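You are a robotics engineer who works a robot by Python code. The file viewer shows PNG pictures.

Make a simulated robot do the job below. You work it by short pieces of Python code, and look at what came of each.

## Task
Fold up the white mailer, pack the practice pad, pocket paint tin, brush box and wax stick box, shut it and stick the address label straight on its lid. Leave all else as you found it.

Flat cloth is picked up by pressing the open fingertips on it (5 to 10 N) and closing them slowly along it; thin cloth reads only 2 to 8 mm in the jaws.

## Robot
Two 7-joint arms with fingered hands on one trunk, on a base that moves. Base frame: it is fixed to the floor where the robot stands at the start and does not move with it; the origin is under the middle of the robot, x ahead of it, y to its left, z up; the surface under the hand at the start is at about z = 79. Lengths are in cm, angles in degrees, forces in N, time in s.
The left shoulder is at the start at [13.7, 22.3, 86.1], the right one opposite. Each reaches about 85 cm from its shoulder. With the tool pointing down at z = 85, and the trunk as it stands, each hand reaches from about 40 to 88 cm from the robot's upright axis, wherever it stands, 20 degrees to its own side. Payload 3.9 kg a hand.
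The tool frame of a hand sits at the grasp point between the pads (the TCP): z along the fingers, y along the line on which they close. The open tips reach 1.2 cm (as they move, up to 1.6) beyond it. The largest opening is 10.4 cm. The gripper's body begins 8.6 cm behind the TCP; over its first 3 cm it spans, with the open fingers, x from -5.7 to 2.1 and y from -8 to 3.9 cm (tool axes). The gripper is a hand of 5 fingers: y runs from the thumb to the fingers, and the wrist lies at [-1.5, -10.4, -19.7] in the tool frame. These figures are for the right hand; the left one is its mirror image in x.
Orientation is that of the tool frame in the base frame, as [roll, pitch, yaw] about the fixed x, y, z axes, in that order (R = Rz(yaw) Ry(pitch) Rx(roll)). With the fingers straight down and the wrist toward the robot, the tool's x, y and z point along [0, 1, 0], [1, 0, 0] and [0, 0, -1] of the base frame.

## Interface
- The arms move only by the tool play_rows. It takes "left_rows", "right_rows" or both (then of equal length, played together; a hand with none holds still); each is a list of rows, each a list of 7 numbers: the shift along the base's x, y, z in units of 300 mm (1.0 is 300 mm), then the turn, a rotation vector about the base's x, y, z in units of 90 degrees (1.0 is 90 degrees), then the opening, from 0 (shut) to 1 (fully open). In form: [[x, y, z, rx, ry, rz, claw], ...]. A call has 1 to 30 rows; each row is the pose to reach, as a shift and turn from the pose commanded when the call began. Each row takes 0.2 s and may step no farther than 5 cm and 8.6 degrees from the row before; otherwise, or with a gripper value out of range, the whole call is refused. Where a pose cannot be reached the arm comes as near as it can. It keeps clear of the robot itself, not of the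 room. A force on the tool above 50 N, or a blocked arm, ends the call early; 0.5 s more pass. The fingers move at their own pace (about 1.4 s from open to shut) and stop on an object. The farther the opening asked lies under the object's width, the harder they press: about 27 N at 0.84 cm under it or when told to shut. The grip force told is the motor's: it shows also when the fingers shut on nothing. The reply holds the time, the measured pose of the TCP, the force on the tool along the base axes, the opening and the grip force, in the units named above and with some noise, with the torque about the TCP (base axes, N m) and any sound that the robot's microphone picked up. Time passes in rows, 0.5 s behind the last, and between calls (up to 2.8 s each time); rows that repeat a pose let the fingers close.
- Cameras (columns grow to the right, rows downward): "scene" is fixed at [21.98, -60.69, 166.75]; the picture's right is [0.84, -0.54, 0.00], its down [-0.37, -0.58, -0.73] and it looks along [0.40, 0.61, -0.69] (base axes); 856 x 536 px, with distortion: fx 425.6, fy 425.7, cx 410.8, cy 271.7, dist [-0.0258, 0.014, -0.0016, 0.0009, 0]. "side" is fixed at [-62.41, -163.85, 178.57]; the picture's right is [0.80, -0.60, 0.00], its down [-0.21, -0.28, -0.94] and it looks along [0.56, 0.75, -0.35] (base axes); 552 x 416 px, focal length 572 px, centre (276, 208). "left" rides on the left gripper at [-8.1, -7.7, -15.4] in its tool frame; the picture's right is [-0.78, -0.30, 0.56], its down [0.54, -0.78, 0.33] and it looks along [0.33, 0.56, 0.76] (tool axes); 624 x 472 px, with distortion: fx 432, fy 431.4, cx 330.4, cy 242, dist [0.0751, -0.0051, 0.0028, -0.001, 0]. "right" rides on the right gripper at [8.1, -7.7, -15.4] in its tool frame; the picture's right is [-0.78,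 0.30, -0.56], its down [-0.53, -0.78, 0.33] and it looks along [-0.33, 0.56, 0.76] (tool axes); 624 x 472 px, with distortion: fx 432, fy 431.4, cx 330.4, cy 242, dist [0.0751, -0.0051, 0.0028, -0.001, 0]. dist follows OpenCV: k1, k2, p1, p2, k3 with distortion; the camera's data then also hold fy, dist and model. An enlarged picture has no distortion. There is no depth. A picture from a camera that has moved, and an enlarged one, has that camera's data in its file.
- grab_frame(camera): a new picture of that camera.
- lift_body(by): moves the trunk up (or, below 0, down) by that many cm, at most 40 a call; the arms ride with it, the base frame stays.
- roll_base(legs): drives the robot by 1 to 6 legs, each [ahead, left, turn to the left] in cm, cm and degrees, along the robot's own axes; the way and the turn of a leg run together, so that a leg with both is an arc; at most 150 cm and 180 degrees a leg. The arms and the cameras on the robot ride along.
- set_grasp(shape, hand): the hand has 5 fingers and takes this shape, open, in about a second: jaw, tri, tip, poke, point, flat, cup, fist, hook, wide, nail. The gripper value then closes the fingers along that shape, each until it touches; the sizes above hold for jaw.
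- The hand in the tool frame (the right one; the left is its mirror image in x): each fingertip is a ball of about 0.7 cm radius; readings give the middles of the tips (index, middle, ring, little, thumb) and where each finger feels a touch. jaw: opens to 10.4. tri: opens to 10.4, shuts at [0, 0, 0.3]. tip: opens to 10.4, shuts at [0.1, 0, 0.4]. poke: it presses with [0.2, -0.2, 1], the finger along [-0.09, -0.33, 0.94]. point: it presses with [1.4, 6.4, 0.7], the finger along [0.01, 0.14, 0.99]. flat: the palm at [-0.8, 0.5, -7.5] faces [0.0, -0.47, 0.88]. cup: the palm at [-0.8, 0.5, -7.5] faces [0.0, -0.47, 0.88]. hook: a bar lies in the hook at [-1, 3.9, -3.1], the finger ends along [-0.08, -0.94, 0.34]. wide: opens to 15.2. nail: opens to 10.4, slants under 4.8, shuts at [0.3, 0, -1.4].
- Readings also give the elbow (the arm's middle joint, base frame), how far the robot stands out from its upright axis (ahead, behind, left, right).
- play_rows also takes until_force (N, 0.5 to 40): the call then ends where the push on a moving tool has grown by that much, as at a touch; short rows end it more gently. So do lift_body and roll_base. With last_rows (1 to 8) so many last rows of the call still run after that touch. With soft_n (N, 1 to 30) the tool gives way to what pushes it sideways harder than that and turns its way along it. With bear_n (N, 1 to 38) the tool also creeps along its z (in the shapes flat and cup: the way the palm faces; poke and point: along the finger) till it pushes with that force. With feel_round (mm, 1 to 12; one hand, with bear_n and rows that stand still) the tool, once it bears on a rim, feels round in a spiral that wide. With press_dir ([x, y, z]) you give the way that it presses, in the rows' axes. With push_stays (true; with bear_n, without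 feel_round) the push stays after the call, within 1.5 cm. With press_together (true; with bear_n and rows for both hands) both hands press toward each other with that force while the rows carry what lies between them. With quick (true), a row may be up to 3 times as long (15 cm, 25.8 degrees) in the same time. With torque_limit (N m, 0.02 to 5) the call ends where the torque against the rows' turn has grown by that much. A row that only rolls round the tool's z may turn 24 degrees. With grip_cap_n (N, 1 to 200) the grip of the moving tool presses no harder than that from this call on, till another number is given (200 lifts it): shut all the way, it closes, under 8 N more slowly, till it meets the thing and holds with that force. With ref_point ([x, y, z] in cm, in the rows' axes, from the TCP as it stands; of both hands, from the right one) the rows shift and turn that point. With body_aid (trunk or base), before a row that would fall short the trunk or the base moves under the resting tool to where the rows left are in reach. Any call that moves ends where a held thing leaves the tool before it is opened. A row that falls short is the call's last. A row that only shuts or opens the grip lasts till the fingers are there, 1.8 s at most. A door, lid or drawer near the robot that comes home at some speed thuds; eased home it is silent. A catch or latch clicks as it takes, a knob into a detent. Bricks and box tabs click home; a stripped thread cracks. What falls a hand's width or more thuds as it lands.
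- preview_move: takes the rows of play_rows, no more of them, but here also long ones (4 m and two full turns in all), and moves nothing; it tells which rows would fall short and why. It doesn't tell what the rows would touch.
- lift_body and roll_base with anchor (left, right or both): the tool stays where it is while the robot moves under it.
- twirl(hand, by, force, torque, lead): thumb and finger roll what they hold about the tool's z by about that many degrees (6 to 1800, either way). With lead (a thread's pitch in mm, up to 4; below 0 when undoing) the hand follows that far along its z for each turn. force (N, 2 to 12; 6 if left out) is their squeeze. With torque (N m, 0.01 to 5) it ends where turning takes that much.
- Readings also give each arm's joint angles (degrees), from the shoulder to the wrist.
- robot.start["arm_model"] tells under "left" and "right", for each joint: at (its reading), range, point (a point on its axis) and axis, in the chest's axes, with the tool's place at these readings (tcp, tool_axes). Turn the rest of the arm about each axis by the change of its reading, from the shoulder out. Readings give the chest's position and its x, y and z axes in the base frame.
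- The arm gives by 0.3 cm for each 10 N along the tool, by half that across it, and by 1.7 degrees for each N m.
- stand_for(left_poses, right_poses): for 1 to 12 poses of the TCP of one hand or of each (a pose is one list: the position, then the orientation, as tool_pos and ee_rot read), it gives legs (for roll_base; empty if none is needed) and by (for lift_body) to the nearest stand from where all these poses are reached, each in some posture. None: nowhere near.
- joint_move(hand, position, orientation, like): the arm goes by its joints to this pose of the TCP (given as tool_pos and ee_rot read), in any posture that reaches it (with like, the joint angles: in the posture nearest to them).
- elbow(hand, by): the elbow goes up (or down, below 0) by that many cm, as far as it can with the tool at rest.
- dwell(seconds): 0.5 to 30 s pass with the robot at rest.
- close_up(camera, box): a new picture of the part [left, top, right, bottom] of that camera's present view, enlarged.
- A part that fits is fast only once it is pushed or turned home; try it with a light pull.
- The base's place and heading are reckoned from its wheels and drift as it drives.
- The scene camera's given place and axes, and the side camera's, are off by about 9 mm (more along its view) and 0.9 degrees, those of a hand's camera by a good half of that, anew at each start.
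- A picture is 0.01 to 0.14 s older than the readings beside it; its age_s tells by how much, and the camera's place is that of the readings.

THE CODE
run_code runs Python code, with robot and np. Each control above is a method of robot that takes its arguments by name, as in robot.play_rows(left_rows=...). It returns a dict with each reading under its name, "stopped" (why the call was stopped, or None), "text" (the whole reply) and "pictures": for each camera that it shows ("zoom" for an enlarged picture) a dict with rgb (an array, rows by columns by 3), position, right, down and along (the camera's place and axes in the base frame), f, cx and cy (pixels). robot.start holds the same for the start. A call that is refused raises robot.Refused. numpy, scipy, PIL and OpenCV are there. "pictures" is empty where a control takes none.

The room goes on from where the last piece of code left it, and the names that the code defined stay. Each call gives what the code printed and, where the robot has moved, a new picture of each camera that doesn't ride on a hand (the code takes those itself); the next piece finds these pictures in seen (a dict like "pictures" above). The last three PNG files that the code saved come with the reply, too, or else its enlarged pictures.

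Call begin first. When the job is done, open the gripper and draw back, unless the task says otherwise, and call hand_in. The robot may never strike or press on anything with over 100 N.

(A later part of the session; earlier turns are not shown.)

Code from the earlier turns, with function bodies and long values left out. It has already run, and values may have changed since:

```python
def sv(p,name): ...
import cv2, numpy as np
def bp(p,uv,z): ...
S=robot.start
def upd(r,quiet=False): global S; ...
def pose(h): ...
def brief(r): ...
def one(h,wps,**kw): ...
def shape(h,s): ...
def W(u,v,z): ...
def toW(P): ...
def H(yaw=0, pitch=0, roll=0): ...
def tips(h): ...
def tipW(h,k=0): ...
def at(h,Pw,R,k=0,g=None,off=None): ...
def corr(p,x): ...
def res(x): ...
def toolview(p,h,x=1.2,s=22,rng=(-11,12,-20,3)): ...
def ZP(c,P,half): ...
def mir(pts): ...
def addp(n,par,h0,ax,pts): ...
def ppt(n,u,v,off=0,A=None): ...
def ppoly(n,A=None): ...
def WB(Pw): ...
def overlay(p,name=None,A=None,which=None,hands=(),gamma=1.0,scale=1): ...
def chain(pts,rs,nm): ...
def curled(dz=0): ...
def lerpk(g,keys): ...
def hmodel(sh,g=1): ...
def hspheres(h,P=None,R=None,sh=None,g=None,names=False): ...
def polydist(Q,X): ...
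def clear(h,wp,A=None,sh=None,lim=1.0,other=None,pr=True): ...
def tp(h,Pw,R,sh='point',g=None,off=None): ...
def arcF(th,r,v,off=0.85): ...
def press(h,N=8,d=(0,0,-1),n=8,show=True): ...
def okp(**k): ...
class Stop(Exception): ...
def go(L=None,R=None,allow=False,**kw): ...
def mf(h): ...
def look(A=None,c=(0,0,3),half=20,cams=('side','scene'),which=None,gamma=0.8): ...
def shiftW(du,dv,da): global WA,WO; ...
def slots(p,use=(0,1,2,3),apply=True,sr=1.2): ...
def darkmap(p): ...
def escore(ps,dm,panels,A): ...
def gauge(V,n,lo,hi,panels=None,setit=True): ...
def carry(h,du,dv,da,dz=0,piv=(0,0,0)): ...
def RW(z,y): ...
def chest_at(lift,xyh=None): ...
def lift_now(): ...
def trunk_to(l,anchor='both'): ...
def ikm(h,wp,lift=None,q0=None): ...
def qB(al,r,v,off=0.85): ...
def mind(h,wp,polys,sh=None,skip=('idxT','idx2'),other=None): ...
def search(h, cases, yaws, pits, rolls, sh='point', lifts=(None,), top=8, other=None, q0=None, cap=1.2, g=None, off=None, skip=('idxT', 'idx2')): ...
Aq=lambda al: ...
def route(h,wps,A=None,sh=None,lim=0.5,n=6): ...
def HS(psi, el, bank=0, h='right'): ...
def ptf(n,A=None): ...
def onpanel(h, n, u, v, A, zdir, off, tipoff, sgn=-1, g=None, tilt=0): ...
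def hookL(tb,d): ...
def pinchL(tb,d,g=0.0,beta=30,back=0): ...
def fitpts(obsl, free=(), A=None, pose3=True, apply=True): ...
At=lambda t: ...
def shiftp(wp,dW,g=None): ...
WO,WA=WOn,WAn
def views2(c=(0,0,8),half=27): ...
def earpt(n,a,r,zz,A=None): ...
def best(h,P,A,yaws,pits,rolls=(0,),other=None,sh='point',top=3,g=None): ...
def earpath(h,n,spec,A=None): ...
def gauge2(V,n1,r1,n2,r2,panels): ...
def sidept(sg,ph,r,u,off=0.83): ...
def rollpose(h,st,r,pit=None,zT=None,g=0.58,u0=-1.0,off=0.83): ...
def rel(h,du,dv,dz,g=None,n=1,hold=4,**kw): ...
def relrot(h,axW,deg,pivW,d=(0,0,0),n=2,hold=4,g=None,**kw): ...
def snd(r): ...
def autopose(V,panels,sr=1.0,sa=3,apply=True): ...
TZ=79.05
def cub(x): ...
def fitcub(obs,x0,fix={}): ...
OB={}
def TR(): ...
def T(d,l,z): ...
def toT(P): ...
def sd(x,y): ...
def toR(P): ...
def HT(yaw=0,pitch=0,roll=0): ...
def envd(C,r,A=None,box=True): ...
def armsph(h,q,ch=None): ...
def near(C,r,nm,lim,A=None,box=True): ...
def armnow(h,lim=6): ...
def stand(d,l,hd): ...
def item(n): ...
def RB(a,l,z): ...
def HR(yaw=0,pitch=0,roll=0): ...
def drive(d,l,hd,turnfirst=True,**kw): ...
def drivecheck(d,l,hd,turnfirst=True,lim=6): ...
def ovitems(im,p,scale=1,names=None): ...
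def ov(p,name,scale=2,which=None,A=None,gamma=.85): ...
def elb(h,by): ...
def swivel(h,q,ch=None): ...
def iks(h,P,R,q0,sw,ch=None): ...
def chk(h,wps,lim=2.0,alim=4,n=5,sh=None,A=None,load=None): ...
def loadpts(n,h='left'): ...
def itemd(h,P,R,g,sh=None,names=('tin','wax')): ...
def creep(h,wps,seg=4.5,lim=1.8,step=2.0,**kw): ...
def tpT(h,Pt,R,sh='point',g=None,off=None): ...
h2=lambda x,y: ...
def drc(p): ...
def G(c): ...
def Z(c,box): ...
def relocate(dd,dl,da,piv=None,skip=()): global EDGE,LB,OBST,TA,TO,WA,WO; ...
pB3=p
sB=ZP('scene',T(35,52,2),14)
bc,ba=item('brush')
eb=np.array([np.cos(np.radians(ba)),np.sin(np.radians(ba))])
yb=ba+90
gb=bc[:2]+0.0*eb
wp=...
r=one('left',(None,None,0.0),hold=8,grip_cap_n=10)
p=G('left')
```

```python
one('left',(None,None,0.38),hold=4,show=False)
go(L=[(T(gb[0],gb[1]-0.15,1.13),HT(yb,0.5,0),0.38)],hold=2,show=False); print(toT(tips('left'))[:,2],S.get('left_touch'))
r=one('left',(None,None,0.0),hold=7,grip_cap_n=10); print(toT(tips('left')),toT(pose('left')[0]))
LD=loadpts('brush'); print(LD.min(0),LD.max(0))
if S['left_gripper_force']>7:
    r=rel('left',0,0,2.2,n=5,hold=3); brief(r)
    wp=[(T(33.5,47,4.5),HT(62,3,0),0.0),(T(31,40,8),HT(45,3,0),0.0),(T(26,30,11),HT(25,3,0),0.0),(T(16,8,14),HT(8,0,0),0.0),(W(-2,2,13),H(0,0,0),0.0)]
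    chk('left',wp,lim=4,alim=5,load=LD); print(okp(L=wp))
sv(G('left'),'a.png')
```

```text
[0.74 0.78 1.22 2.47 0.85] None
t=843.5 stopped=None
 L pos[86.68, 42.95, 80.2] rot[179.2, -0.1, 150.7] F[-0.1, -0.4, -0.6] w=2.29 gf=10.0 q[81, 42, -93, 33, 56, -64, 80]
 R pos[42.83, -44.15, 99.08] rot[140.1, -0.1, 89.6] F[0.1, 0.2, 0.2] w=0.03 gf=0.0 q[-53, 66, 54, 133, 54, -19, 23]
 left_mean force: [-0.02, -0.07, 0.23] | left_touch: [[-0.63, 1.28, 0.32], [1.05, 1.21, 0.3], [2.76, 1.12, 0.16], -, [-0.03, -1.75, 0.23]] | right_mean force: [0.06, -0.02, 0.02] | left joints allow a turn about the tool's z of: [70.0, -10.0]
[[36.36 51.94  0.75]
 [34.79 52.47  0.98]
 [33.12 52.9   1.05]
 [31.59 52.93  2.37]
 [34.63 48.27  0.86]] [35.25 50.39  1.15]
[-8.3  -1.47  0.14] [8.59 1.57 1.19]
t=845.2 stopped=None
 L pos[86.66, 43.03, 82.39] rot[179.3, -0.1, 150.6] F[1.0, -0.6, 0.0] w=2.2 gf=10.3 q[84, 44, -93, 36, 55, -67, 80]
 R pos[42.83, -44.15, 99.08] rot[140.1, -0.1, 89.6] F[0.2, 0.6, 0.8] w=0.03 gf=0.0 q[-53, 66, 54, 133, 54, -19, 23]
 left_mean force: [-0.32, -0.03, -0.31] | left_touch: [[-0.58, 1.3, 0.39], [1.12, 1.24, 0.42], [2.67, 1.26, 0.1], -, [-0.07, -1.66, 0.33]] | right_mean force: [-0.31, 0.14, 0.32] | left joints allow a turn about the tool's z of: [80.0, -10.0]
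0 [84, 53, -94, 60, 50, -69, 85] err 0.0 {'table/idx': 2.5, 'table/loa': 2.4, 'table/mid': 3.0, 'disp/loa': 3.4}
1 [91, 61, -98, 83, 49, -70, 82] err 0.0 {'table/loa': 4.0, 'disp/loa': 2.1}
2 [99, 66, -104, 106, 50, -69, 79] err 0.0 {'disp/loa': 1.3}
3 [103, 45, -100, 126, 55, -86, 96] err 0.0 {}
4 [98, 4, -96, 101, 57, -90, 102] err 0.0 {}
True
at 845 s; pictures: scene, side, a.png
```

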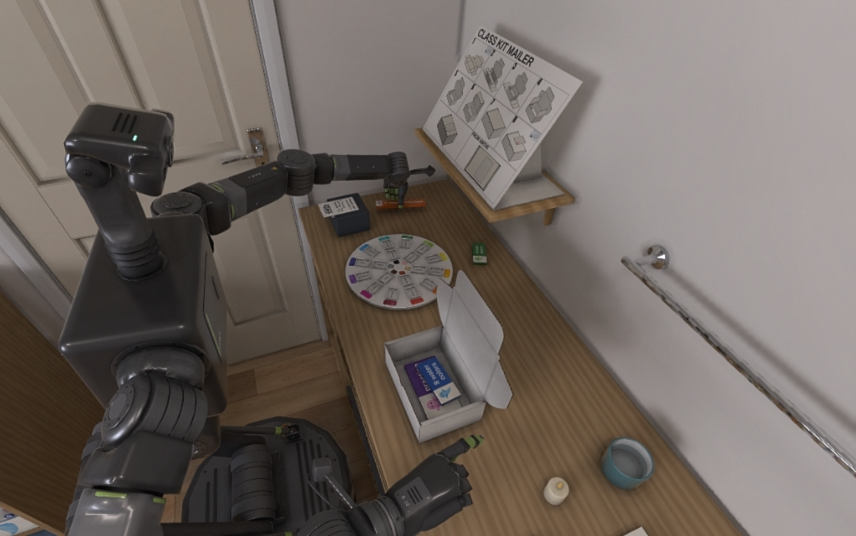

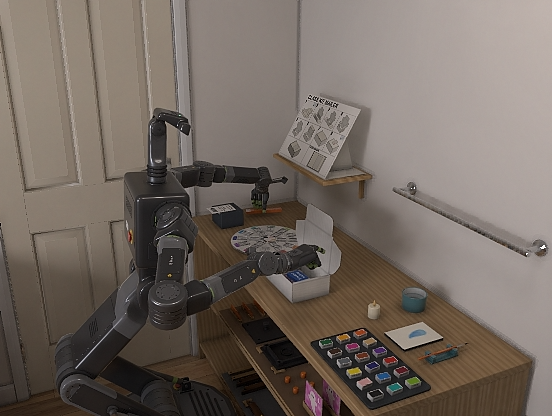

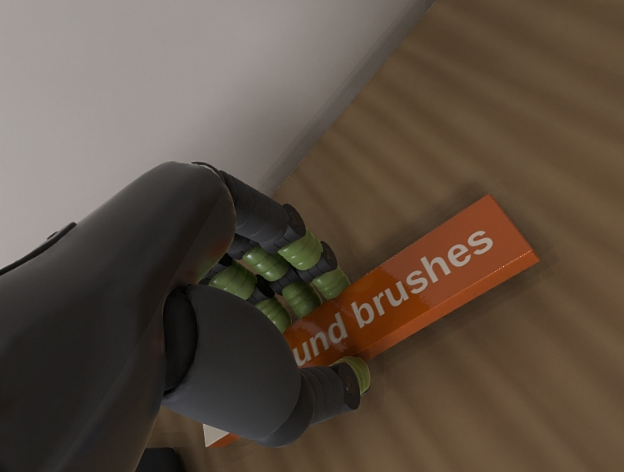

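```python
OBbr=OB.pop('brush')
wp=[(T(34.5,45,5),HT(56,3,0),0.0),(T(33.5,37,8),HT(36,3,0),0.0),(T(27,25,12),HT(20,3,0),0.0),(T(15,7,14),HT(8,0,0),0.0),(W(-2,2,13),H(0,0,0),0.0),(W(-2,0,11.5),H(0,-3,0),0.0)]
chk('left',wp,lim=4,alim=5,load=LD)
creep('left',wp,seg=12,lim=2.5,step=2.2)
p=G('left'); pC=p; overlay(p,'a.png',scale=2); sv(ZP('scene',W(0,0,5),17),'b.png')
```

```text
0 [85, 53, -94, 62, 50, -67, 82] err 0.0 {'table/idx': 2.6, 'table/loa': 2.5, 'table/mid': 2.9}
1 [91, 58, -98, 80, 51, -64, 75] err 0.0 {'palette/loa': 3.9}
2 [100, 60, -103, 106, 51, -70, 79] err 0.0 {}
3 [102, 44, -100, 128, 55, -88, 99] err 0.0 {}
4 [98, 4, -96, 101, 57, -90, 102] err 0.0 {}
5 [97, 1, -97, 95, 59, -88, 101] err 0.0 {'oL/loa': 3.7, 'iL/loa': 3.3, 'sL/loa': 3.3, 'iR/loa': 3.5, 'sR/loa': 3.5, 'oR/loa': 3.9}
[34.8 47.8  4.2] elbow [-1. 40. 30.] [ 84  50 -93  52  52 -68  82] [] [-0.8, 0.3, -0.1]
[34.6 45.   5.1] elbow [-2. 41. 30.] [ 85  53 -93  62  50 -68  82] [] [0.0, 0.4, -0.4]
[33.9 40.9  6.4] elbow [-4. 42. 31.] [ 87  56 -94  73  49 -66  79] [] [0.0, -0.4, -0.4]
[33.5 37.   8. ] elbow [-4. 43. 32.] [ 88  58 -93  80  50 -65  74] [] [0.2, -0.5, 0.6]
[30.3 31.1 10.1] elbow [-6. 44. 33.] [ 92  61 -95  95  48 -70  76] [] [0.5, 0.3, 0.3]
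[26.8 24.9 12.1] elbow [-6. 44. 33.] [ 93  61 -93 106  50 -74  76] [] [-0.8, 0.9, -0.1]
[21.1 16.  13. ] elbow [-3. 42. 34.] [ 93  56 -92 119  50 -83  85] [] [-0.1, -0.1, 0.1]
[15.   7.  13.9] elbow [ 1. 37. 34.] [ 94  44 -92 127  52 -92  95] [] [0.3, 0.4, -0.7]
[14.7 -4.3 13.5] elbow [ 6. 27. 35.] [ 94  24 -92 117  53 -96 100] [] [-0.1, -0.9, -0.5]
[ 14.8 -15.7  13.1] elbow [ 7. 16. 34.] [ 93   5 -92 101  52 -94  99] [] [0.1, -0.3, 0.6]
[ 14.6 -17.6  11.5] elbow [ 7. 14. 33.] [ 92   1 -92  95  54 -93  98] [] [0.8, 0.6, -0.8]
at 860 s; pictures: scene, side, a.png, b.png
```

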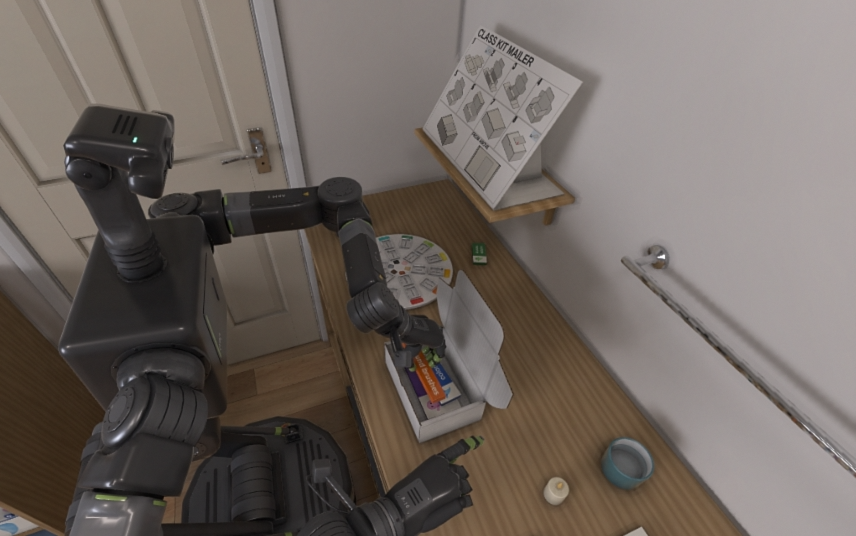

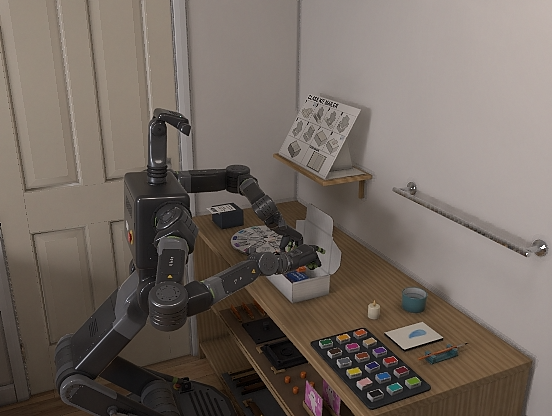

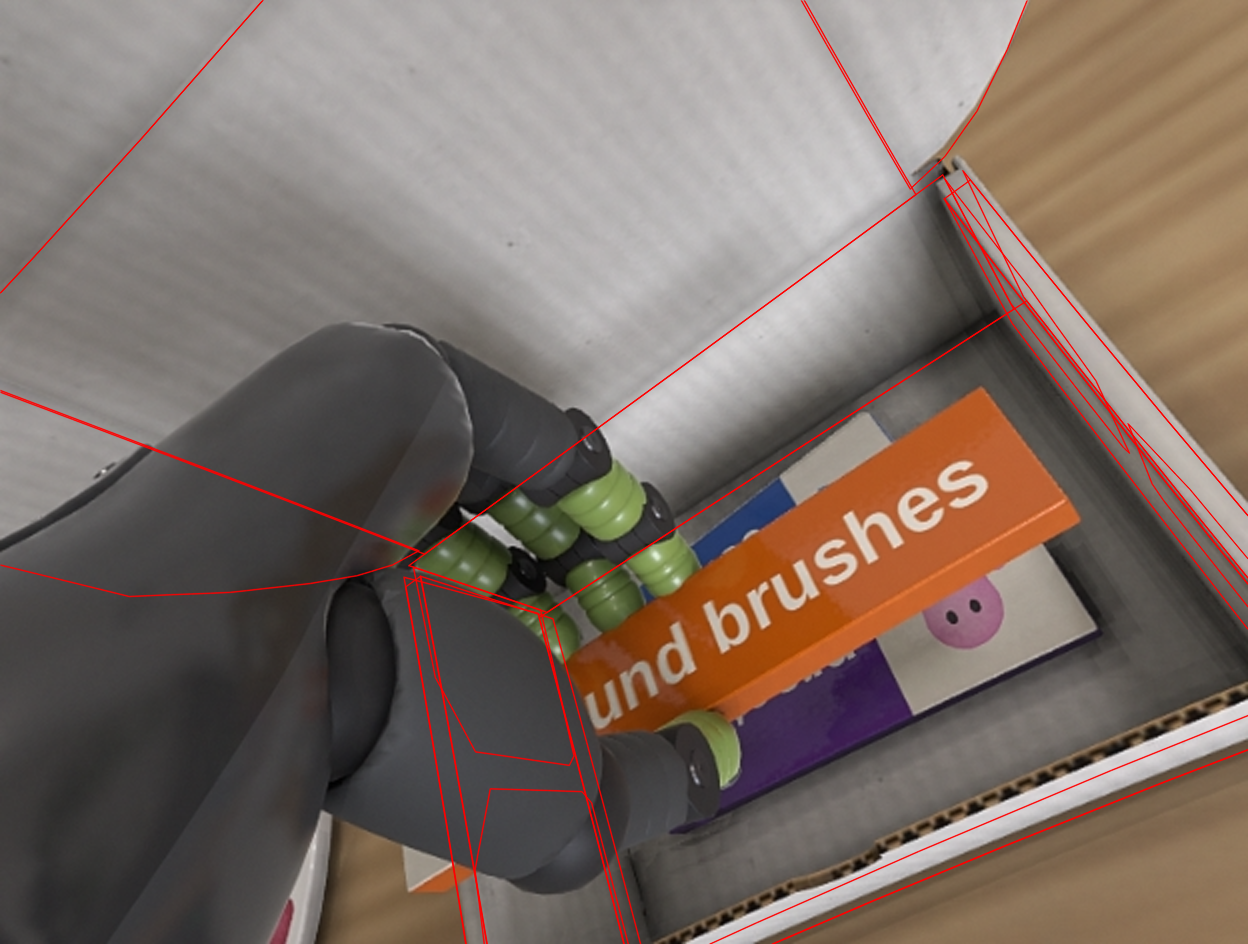

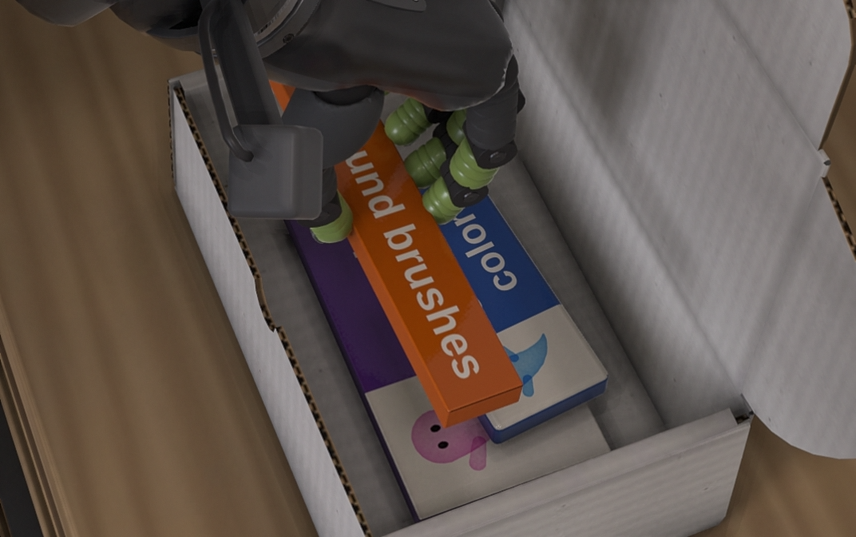

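```python
pr_=G('right')
W0=(WO.copy(),WA)
autopose({'l':pC,'r':pr_},['F','wR','tuck'])
d=toT(WO)-toT(W0[0]); da=WA-W0[1]; WO,WA=W0[0].copy(),W0[1]; relocate(d[0],d[1],0); print(d,da)
sC=ZP('scene',W(0,0,5),17); overlay(sC,'b.png'); overlay(pC,'a.png',scale=1.5)
print('pad',toW(bp(pC,[h2(1096,628),h2(912,716)],TZ+1.15)))
print('brush',toW(bp(pC,[h2(980,388),h2(1067,498),h2(408,891)],pose('left')[0][2]-0.0)))
```

```text
autopose [12.63  0.35 -0.1  -0.15]
[ 0.35 -0.1   0.  ] -0.15000000000000036
pad [[-3.64 -7.19  1.15]
 [-3.62 -1.58  1.15]]
brush [[-1.04 -8.27 11.48]
 [-3.75 -8.41 11.48]
 [-4.24  8.51 11.48]]
at 860 s; pictures: b.png, a.png
```

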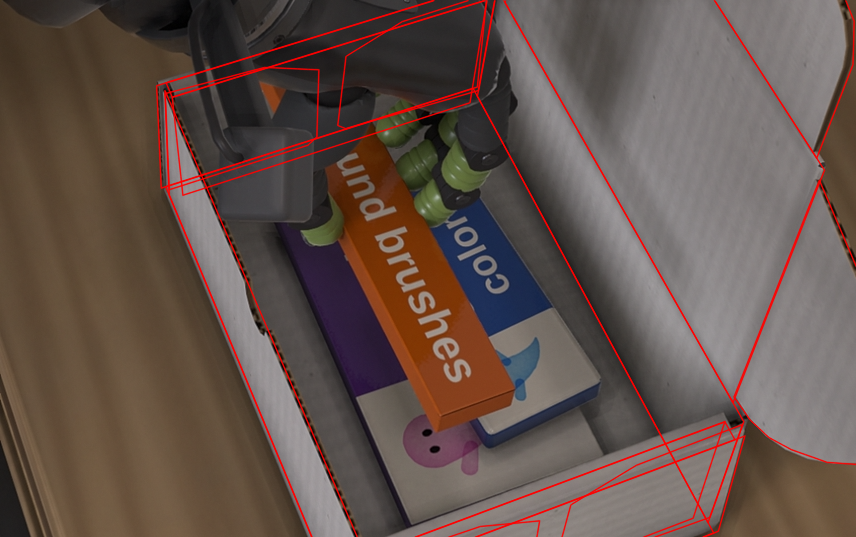

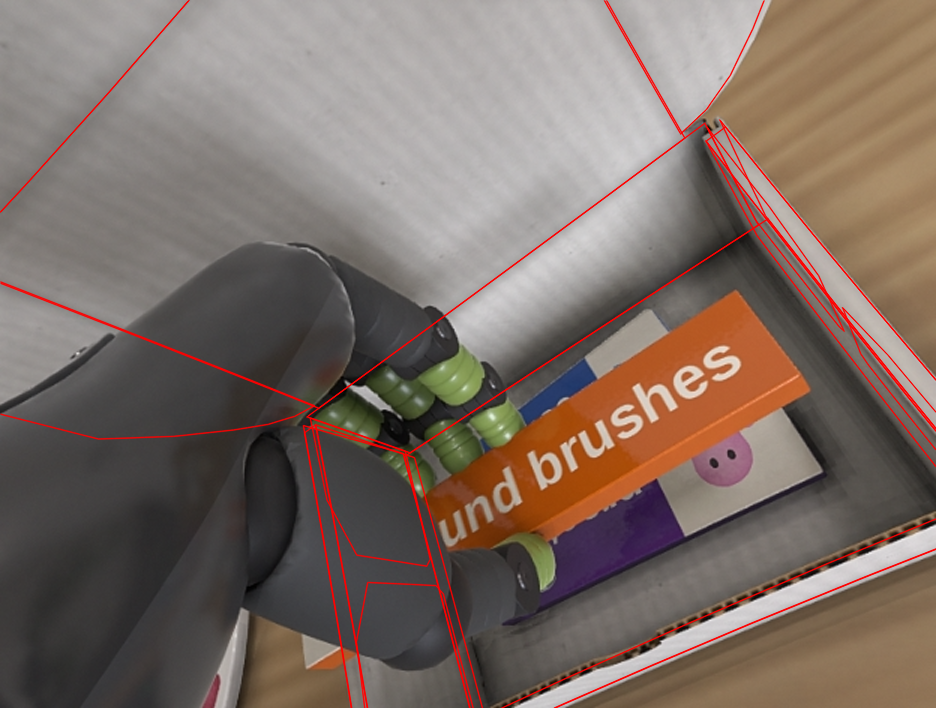

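```python
print('tin',toW(bp(sC,[(488,432),(599,378)],TZ+2.55)))
R1=H(1.5,-3,0)
for g in (0.22,0.33): clear('left',(W(-2.2,-0.1,3.5),R1,g),lim=1.0)
go(L=[(W(-2.2,-0.1,9),R1,0.0),(W(-2.2,-0.1,4.8),R1,0.0)],step=1.0,hold=2,until_force=2.5,show=False)
r=rel('left',0,0,-2.4,n=14,hold=0,until_force=1.5); brief(r); print(toW(pose('left')[0]),toW(tips('left')))
sv(ZP('scene',W(0,0,4),17),'b.png'); sv(G('left'),'a.png')
```

```text
tin [[ 0.18 -5.33  2.55]
 [ 5.11 -4.81  2.55]]
[('F', 'thb1', 0.6)]
[('F', 'thb1', 0.1)]
t=865.3 stopped=stopped in row 6 (left hand): the force on the tool changed by as much as was asked; the commanded pose now lies on the row's line, as far along as the tool got
 L pos[53.3, -20.0, 83.03] rot[-176.7, -0.3, 79.9] F[0.8, 0.8, 0.5] w=2.15 gf=9.5 q[85, 0, -98, 92, 48, -88, 101]
 R pos[42.77, -44.2, 99.0] rot[140.0, -0.3, 89.6] F[-0.4, 0.3, -0.1] w=0.03 gf=0.1 q[-53, 66, 53, 133, 54, -19, 23]
 left_touch: [[-0.72, 1.41, 0.57], [1.01, 1.3, 0.46], [2.75, 1.19, 0.09], -, [0.0, -1.7, 0.28]] | left joints allow a turn about the tool's z of: [170.0, -70.0] | stopped in row 6 (left hand): the force on the tool changed by as much as was asked; the commanded pose now lies on the row's line, as far along as the tool got
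[-2.24 -0.09  3.98] [[-0.49 -0.63  3.29]
 [-0.51  0.96  3.49]
 [-0.46  2.72  3.9 ]
 [-0.97  4.2   5.12]
 [-4.5  -0.15  3.85]]
at 865 s; pictures: scene, side, b.png, a.png
```

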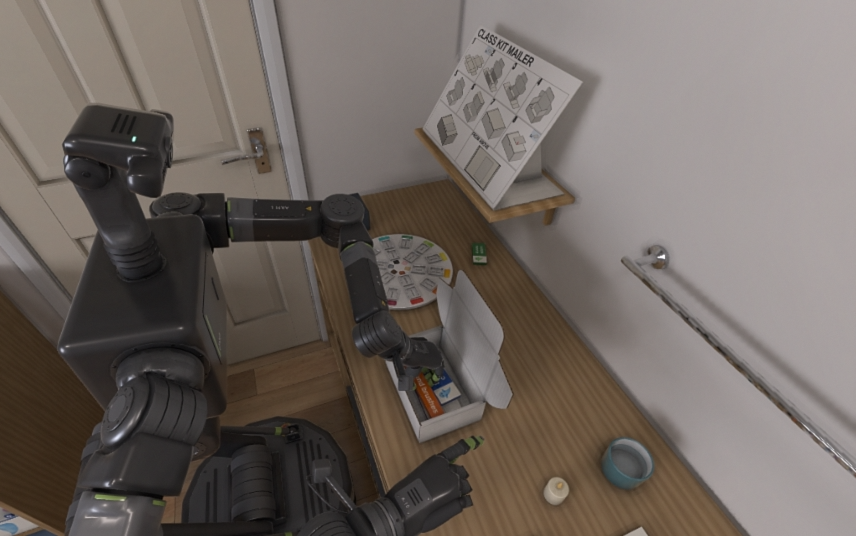

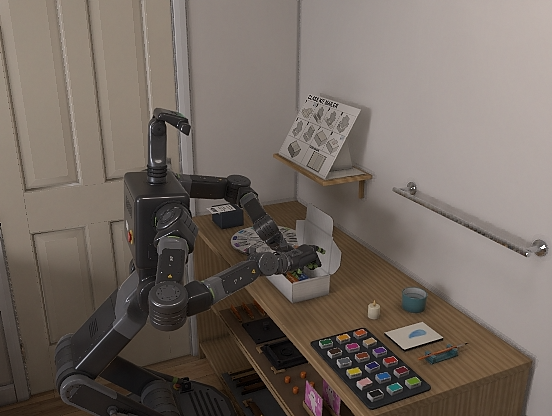

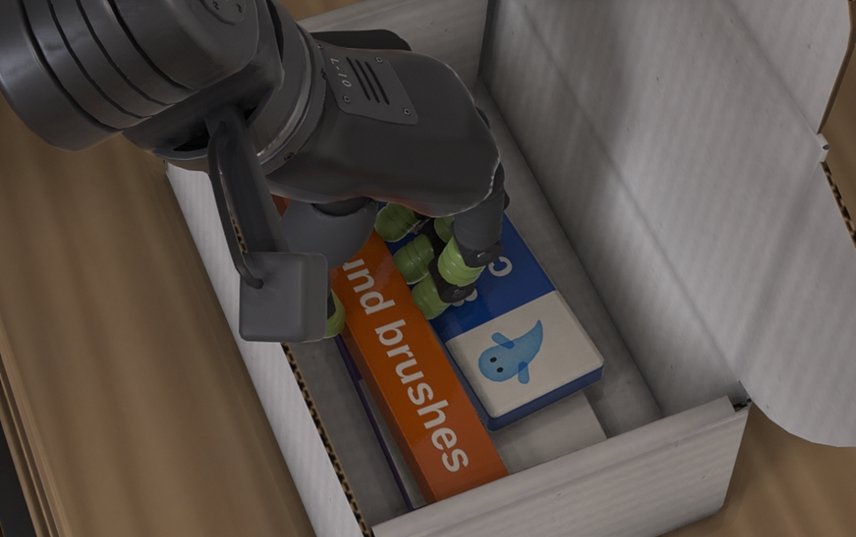

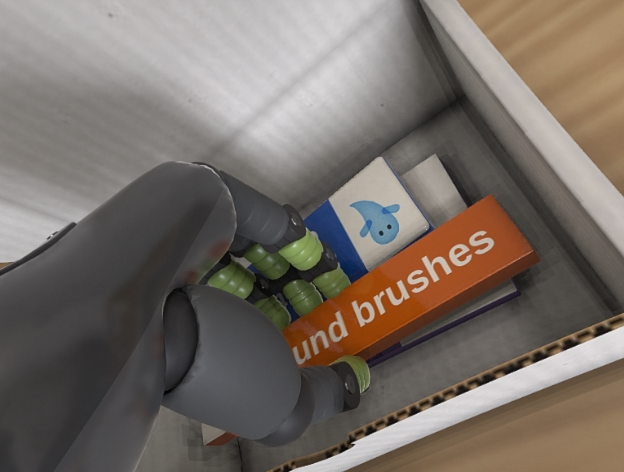

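```python
r=rel('left',0.1,0,0.05,g=0.33,n=1,hold=5); brief(r)
go(L=[(W(-1.8,0,7),R1,0.33),(W(-1.5,0,15),H(-5,0,3),0.5)],step=1.5,hold=2,show=False)
p=G('left'); overlay(p,'a.png',scale=1.5); sv(ZP('scene',W(0,0,4),17),'b.png')
```

```text
t=866.8 stopped=None
 L pos[53.4, -19.96, 83.1] rot[-176.7, -0.3, 79.9] F[-0.4, 0.2, 1.3] w=3.48 gf=0.0 q[85, 0, -98, 92, 48, -88, 101]
 R pos[42.77, -44.19, 99.01] rot[140.0, -0.3, 89.6] F[0.2, -0.7, 0.3] w=0.03 gf=0.0 q[-53, 66, 53, 133, 54, -19, 23]
 left_mean force: [0.03, 0.09, 0.17] | right_mean force: [-0.3, 0.11, -0.32] | left joints allow a turn about the tool's z of: [170.0, -70.0]
at 869 s; pictures: scene, side, a.png, b.png
```

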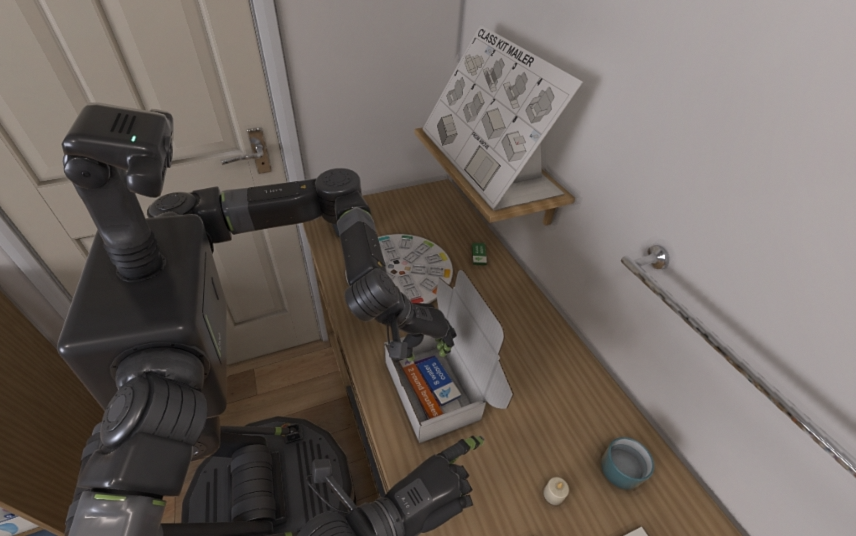

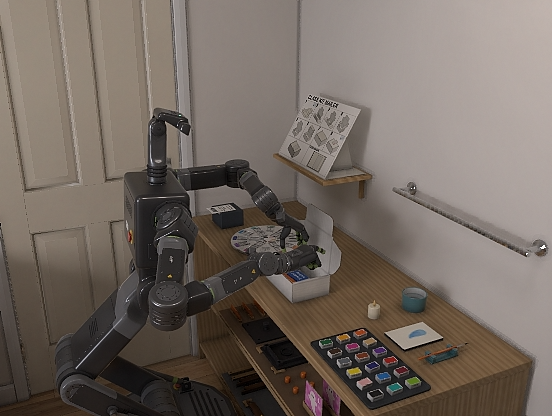

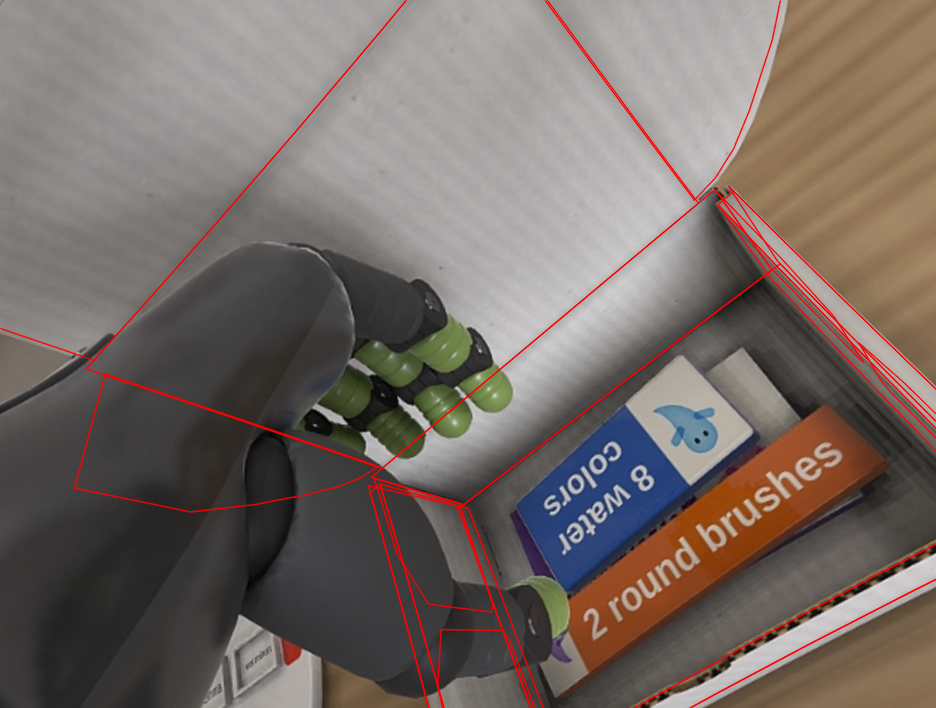

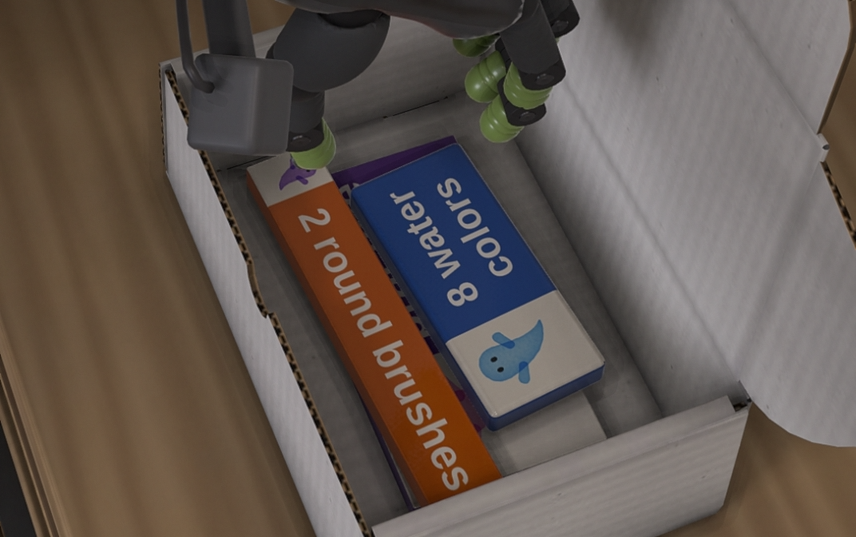

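```python
wc,wa=item('wax'); yw=wa-90; print(wc,wa)
wp=[(T(14,-2,16),HT(-8,5,0),0.58),(T(20,12,14),HT(-20,12,0),0.58),(T(30,18,10),HT(yw,18,0),0.58)]
chk('left',wp,lim=4,alim=6)
go(L=wp,step=3,show=False); print(armnow('left',8))
r=upd(robot.roll_base(legs=[[0,0,-24]],anchor='left')); brief(r); print(r['robot x, y, heading'])
trunk_to(15,anchor='left'); print(toT(S['left_elbow']),armnow('left',8),armnow('right',10),toT(pose('right')[0]))
wp=[(T(42,22,5),HT(yw,18,0),0.58),(T(wc[0],wc[1],3.2),HT(yw,8,0),0.58),(T(wc[0],wc[1],1.7),HT(yw,2,0),0.58)]
chk('left',wp,lim=4,alim=6); print(okp(L=wp))
p=G('left'); ov(p,'a.png',scale=1.5)
```

```text
[49.44 19.69  0.  ] 64.65375155847751
0 [96, 33, -91, 126, 49, -89, 90] err 0.0 {'lid/mid': 4.0}
1 [90, 64, -92, 125, 45, -55, 59] err 0.0 {}
2 [79, 63, -86, 100, 55, -31, 33] err 0.0 {}
[]
t=877.0 stopped=None
 L pos[75.57, 12.09, 89.14] rot[161.8, 0.3, 53.3] F[0.5, -0.5, 0.0] w=6.08 gf=0.0 q[87, 102, -100, 117, 45, -25, 47]
 R pos[21.17, -52.42, 99.14] rot[140.1, -0.2, 65.5] F[0.4, -0.1, 0.1] w=0.03 gf=0.1 q[-53, 66, 54, 133, 54, -19, 23]
[12.1, 1.74, -39.8]
t=878.9 stopped=None
 L pos[75.62, 12.18, 89.29] rot[161.8, 0.2, 53.5] F[-0.4, -0.2, 0.1] w=6.08 gf=0.2 q[89, 110, -82, 123, 68, -34, 29]
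 R pos[21.18, -52.57, 91.72] rot[139.9, 0.0, 65.6] F[-0.2, -0.5, -0.8] w=0.03 gf=0.1 q[-35, 54, 52, 137, 70, -32, 3]
[13.56, 0.89, 105.43] [0.7599, -0.6276, -0.1694] [-17.4, 21.7]
[-7.92 44.91 27.66] [] [] [-10.8  -55.93  12.67]
0 [122, 94, -120, 92, 86, -27, 3] err 0.0 {'palette/thb': 0.7, 'table/thb': 2.9}
1 [93, 74, -90, 66, 97, -39, -9] err 0.0 {'table/thb': 1.7, 'palette/thb': 0.4, 'shelf/for': 3.9, 'sheet/for': 5.1, 'shelf/wri': 3.9}
2 [93, 70, -90, 60, 98, -45, -10] err 0.0 {'table/thb': 0.6, 'shelf/wri': 4.0, 'shelf/for': 4.0, 'sheet/for': 5.2}
True
at 879 s; pictures: scene, side, a.png
```

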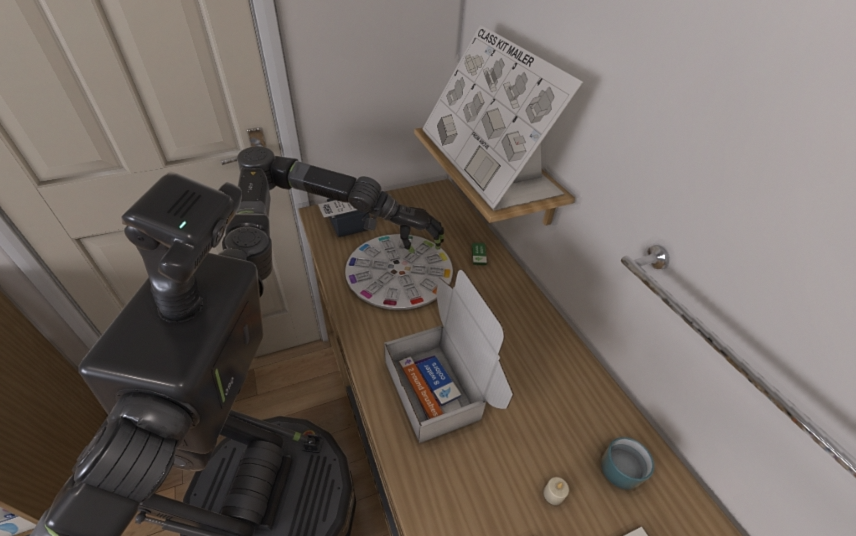

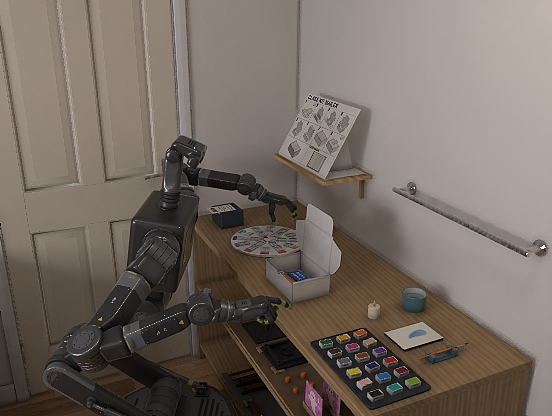

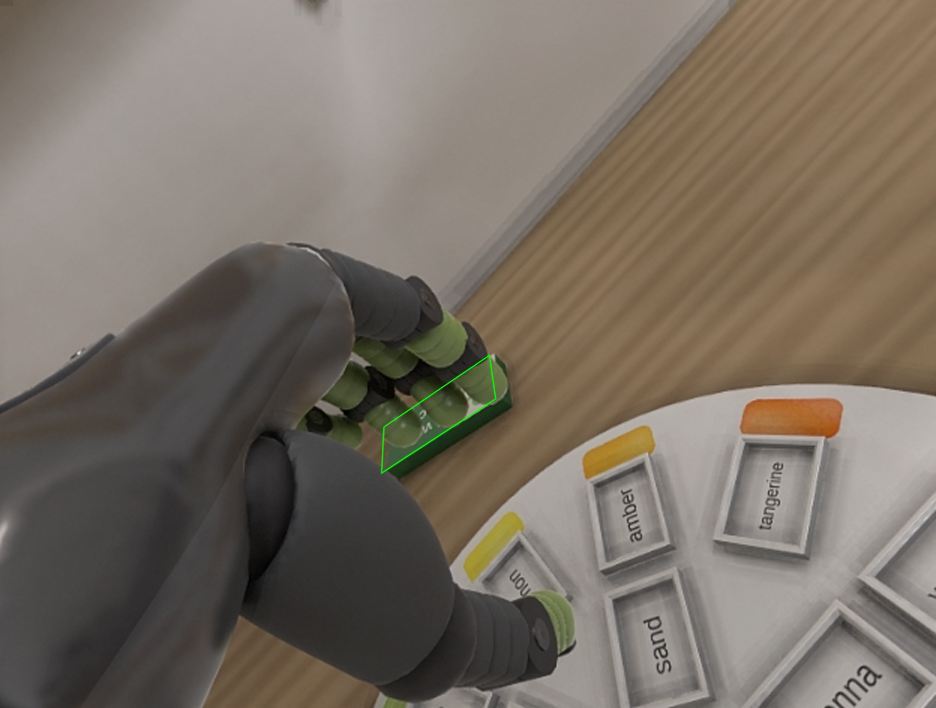

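```python
wp=[(T(44,21.5,6.5),HT(yw,18,0),0.58),(T(48.8,19.9,4.2),HT(yw,11,0),0.58)]
chk('left',wp,lim=4,alim=6)
creep('left',wp,seg=6,lim=2,step=2); one('left',(None,None,None),hold=1,show=False)
p=G('left'); pW=p; ov(p,'a.png',scale=2)
```

```text
0 [134, 91, -130, 88, 90, -29, 0] err 0.0 {'palette/thb': 2.2, 'shelf/for': 5.9}
1 [94, 78, -90, 71, 96, -36, -7] err 0.0 {'table/thb': 2.5, 'palette/thb': 2.2, 'shelf/for': 3.6, 'sheet/for': 5.0, 'shelf/wri': 3.7}
[34.6 19.1  8.8] elbow [-4. 44. 27.] [ 87 104 -82 113  72 -31  23] [] [0.9, -0.3, -0.7]
[39.5 20.3  7.7] elbow [-1. 42. 27.] [ 85  98 -82 101  80 -29  13] [] [0.5, 0.3, 0.8]
[44.  21.5  6.6] elbow [ 2. 41. 26.] [ 85  91 -82  88  90 -28   0] [] [0.4, -0.4, -0.5]
[48.7 20.   4.2] elbow [ 8. 36. 24.] [ 86  78 -81  71  93 -38  -6] [('shelf', 'fore', 3.5), ('sheet', 'fore', 4.8)] [0.4, 1.1, -0.8]
at 885 s; pictures: scene, side, a.png
```

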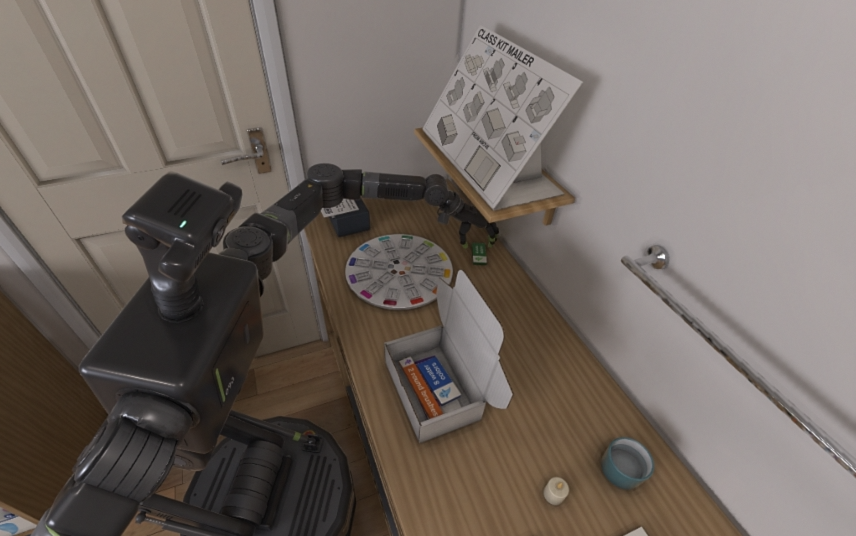

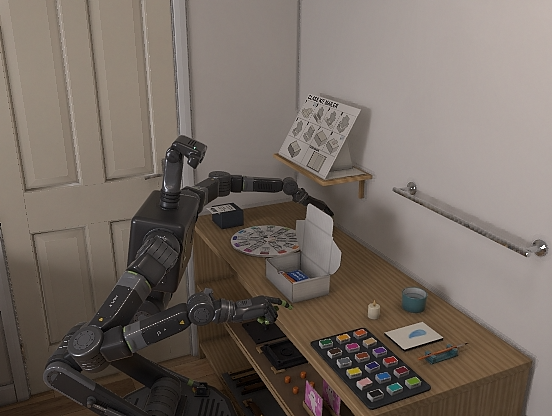

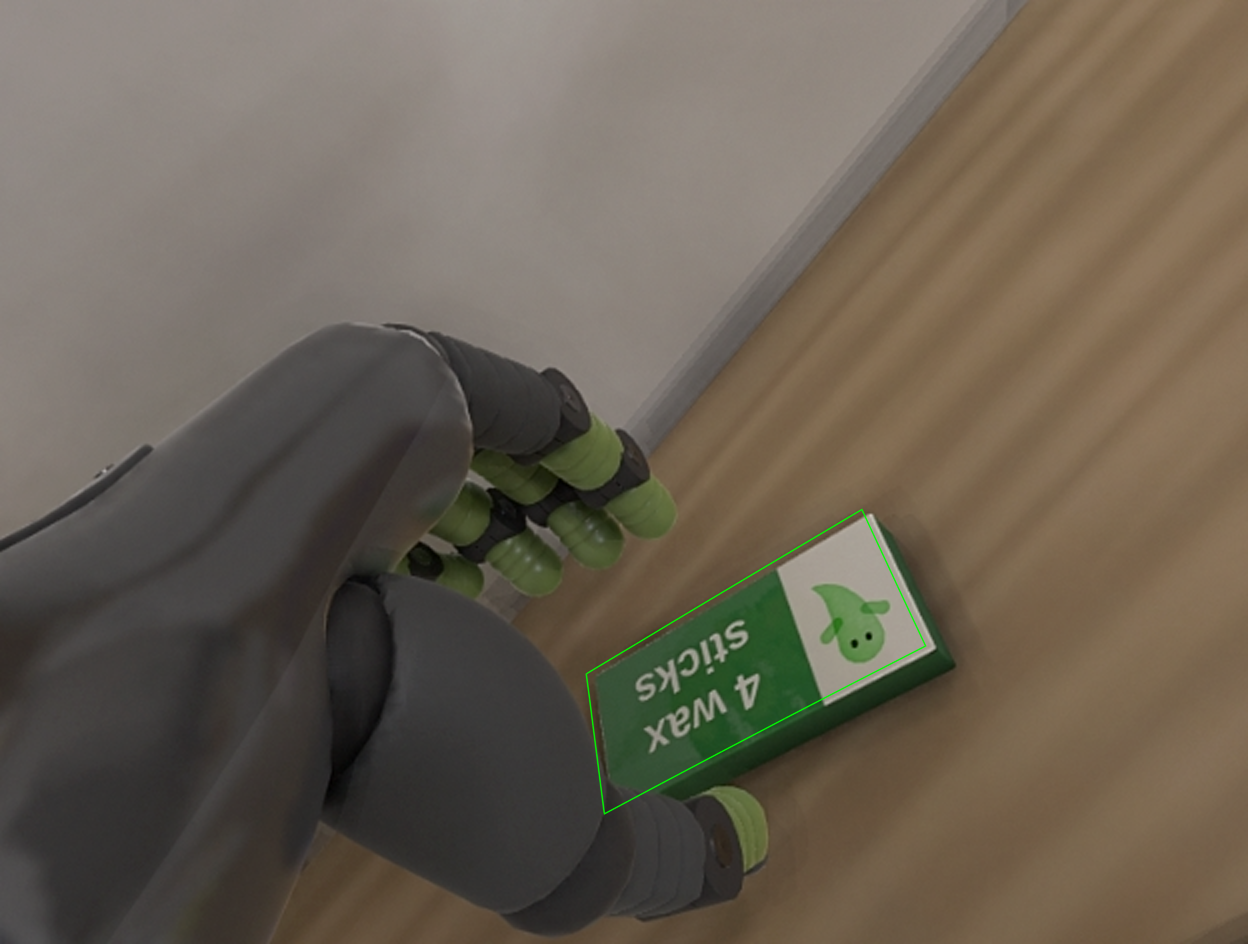

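```python
OB['wax']=fitcub([(pW,(-1,-1,1),h2(871,514)),(pW,(-1,1,1),h2(936,649)),(pW,(1,-1,1),h2(596,679)),(pW,(-1,1,0),h2(956,665))],OB['wax'],fix={3:8.95,4:3.98})
wc,wa=item('wax'); yw=wa-90; ew=np.array([np.cos(np.radians(wa)),np.sin(np.radians(wa))]); gw=wc[:2]-0.3*ew; print(wc,wa)
creep('left',[(T(*gw,2.8),HT(yw,5,0),0.56),(T(*gw,1.7),HT(yw,1,0),0.56)],step=1)
r=rel('left',0,0,-0.5,n=4,hold=2,until_force=2.0); print(toT(tips('left'))[:,2],toT(pose('left')[0]),r.get('left_touch'),r['left_force'])
if r.get('left_touch'): r=rel('left',0,0,0.12,n=1,hold=2); print(toT(pose('left')[0]),r.get('left_touch'))
r=one('left',(None,None,0.0),hold=8,grip_cap_n=10); print(toT(tips('left')),toT(pose('left')[0]))
LD=loadpts('wax'); print(LD.min(0),LD.max(0))
if S['left_gripper_force']>7: r=rel('left',-0.3,0,1.3,n=4,hold=3); brief(r)
p=G('left'); ov(p,'a.png',scale=1.5)
```

```text
[94.76  9.87 53.86  8.95  3.98  0.89] res 0.05
[49.24 19.61  0.  ] 65.05707663354248
[49.1 19.4  2.9] elbow [10. 34. 24.] [ 88  74 -81  66  92 -44  -6] [('shelf', 'fore', 3.5), ('sheet', 'fore', 4.7)] [0.2, 0.2, -0.1]
[49.2 19.4  1.5] elbow [11. 33. 24.] [ 88  71 -81  62  92 -48  -7] [('shelf', 'fore', 3.9)] [-0.7, 0.3, 0.5]
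[0.95 0.88 1.29 2.49 0.81] [49.18 19.27  1.23] [None, None, None, None, [-0.39, -4.17, 1.19]] [-0.1, -0.4, 0.3]
[49.13 19.22  1.27] None
t=892.3 stopped=None
 L pos[94.57, 9.5, 80.33] rot[178.9, 0.4, 54.2] F[1.0, 0.3, 0.6] w=3.33 gf=10.8 q[87, 70, -81, 62, 92, -48, -7]
 R pos[21.34, -52.54, 91.62] rot[140.1, -0.1, 65.5] F[-0.3, 0.0, -0.6] w=0.03 gf=0.1 q[-34, 54, 51, 137, 70, -32, 3]
 left_mean force: [-0.05, -0.06, -0.03] | left_touch: [[-0.61, 1.76, 0.31], [1.1, 1.83, 0.38], [2.73, 1.69, 0.1], -, [-0.09, -2.23, 0.33]] | right_mean force: [0.02, 0.15, 0.02] | left joints allow a turn about the tool's z of: [40.0, -110.0]
[[50.96 17.7   0.93]
 [51.61 19.26  0.96]
 [52.38 20.72  1.27]
 [52.64 22.3   2.5 ]
 [46.55 20.28  0.93]] [49.13 19.21  1.28]
[-4.07 -2.11  0.32] [4.91 1.94 1.34]
t=893.8 stopped=None
 L pos[94.26, 9.65, 81.62] rot[178.9, 0.4, 54.2] F[0.2, 0.4, -0.3] w=3.3 gf=9.9 q[89, 72, -81, 64, 91, -50, -6]
 R pos[21.34, -52.54, 91.62] rot[140.1, 0.0, 65.4] F[-0.1, -0.2, 1.3] w=0.03 gf=0.1 q[-34, 54, 51, 137, 70, -32, 3]
 left_mean force: [-0.07, 0.41, -0.12] | left_touch: [[-0.67, 1.78, 0.42], [1.06, 1.83, 0.45], [2.76, 1.72, 0.15], -, [-0.01, -2.28, 0.31]] | right_mean force: [-0.05, -0.05, -0.07] | left joints allow a turn about the tool's z of: [40.0, -120.0]
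at 894 s; pictures: scene, side, a.png
```

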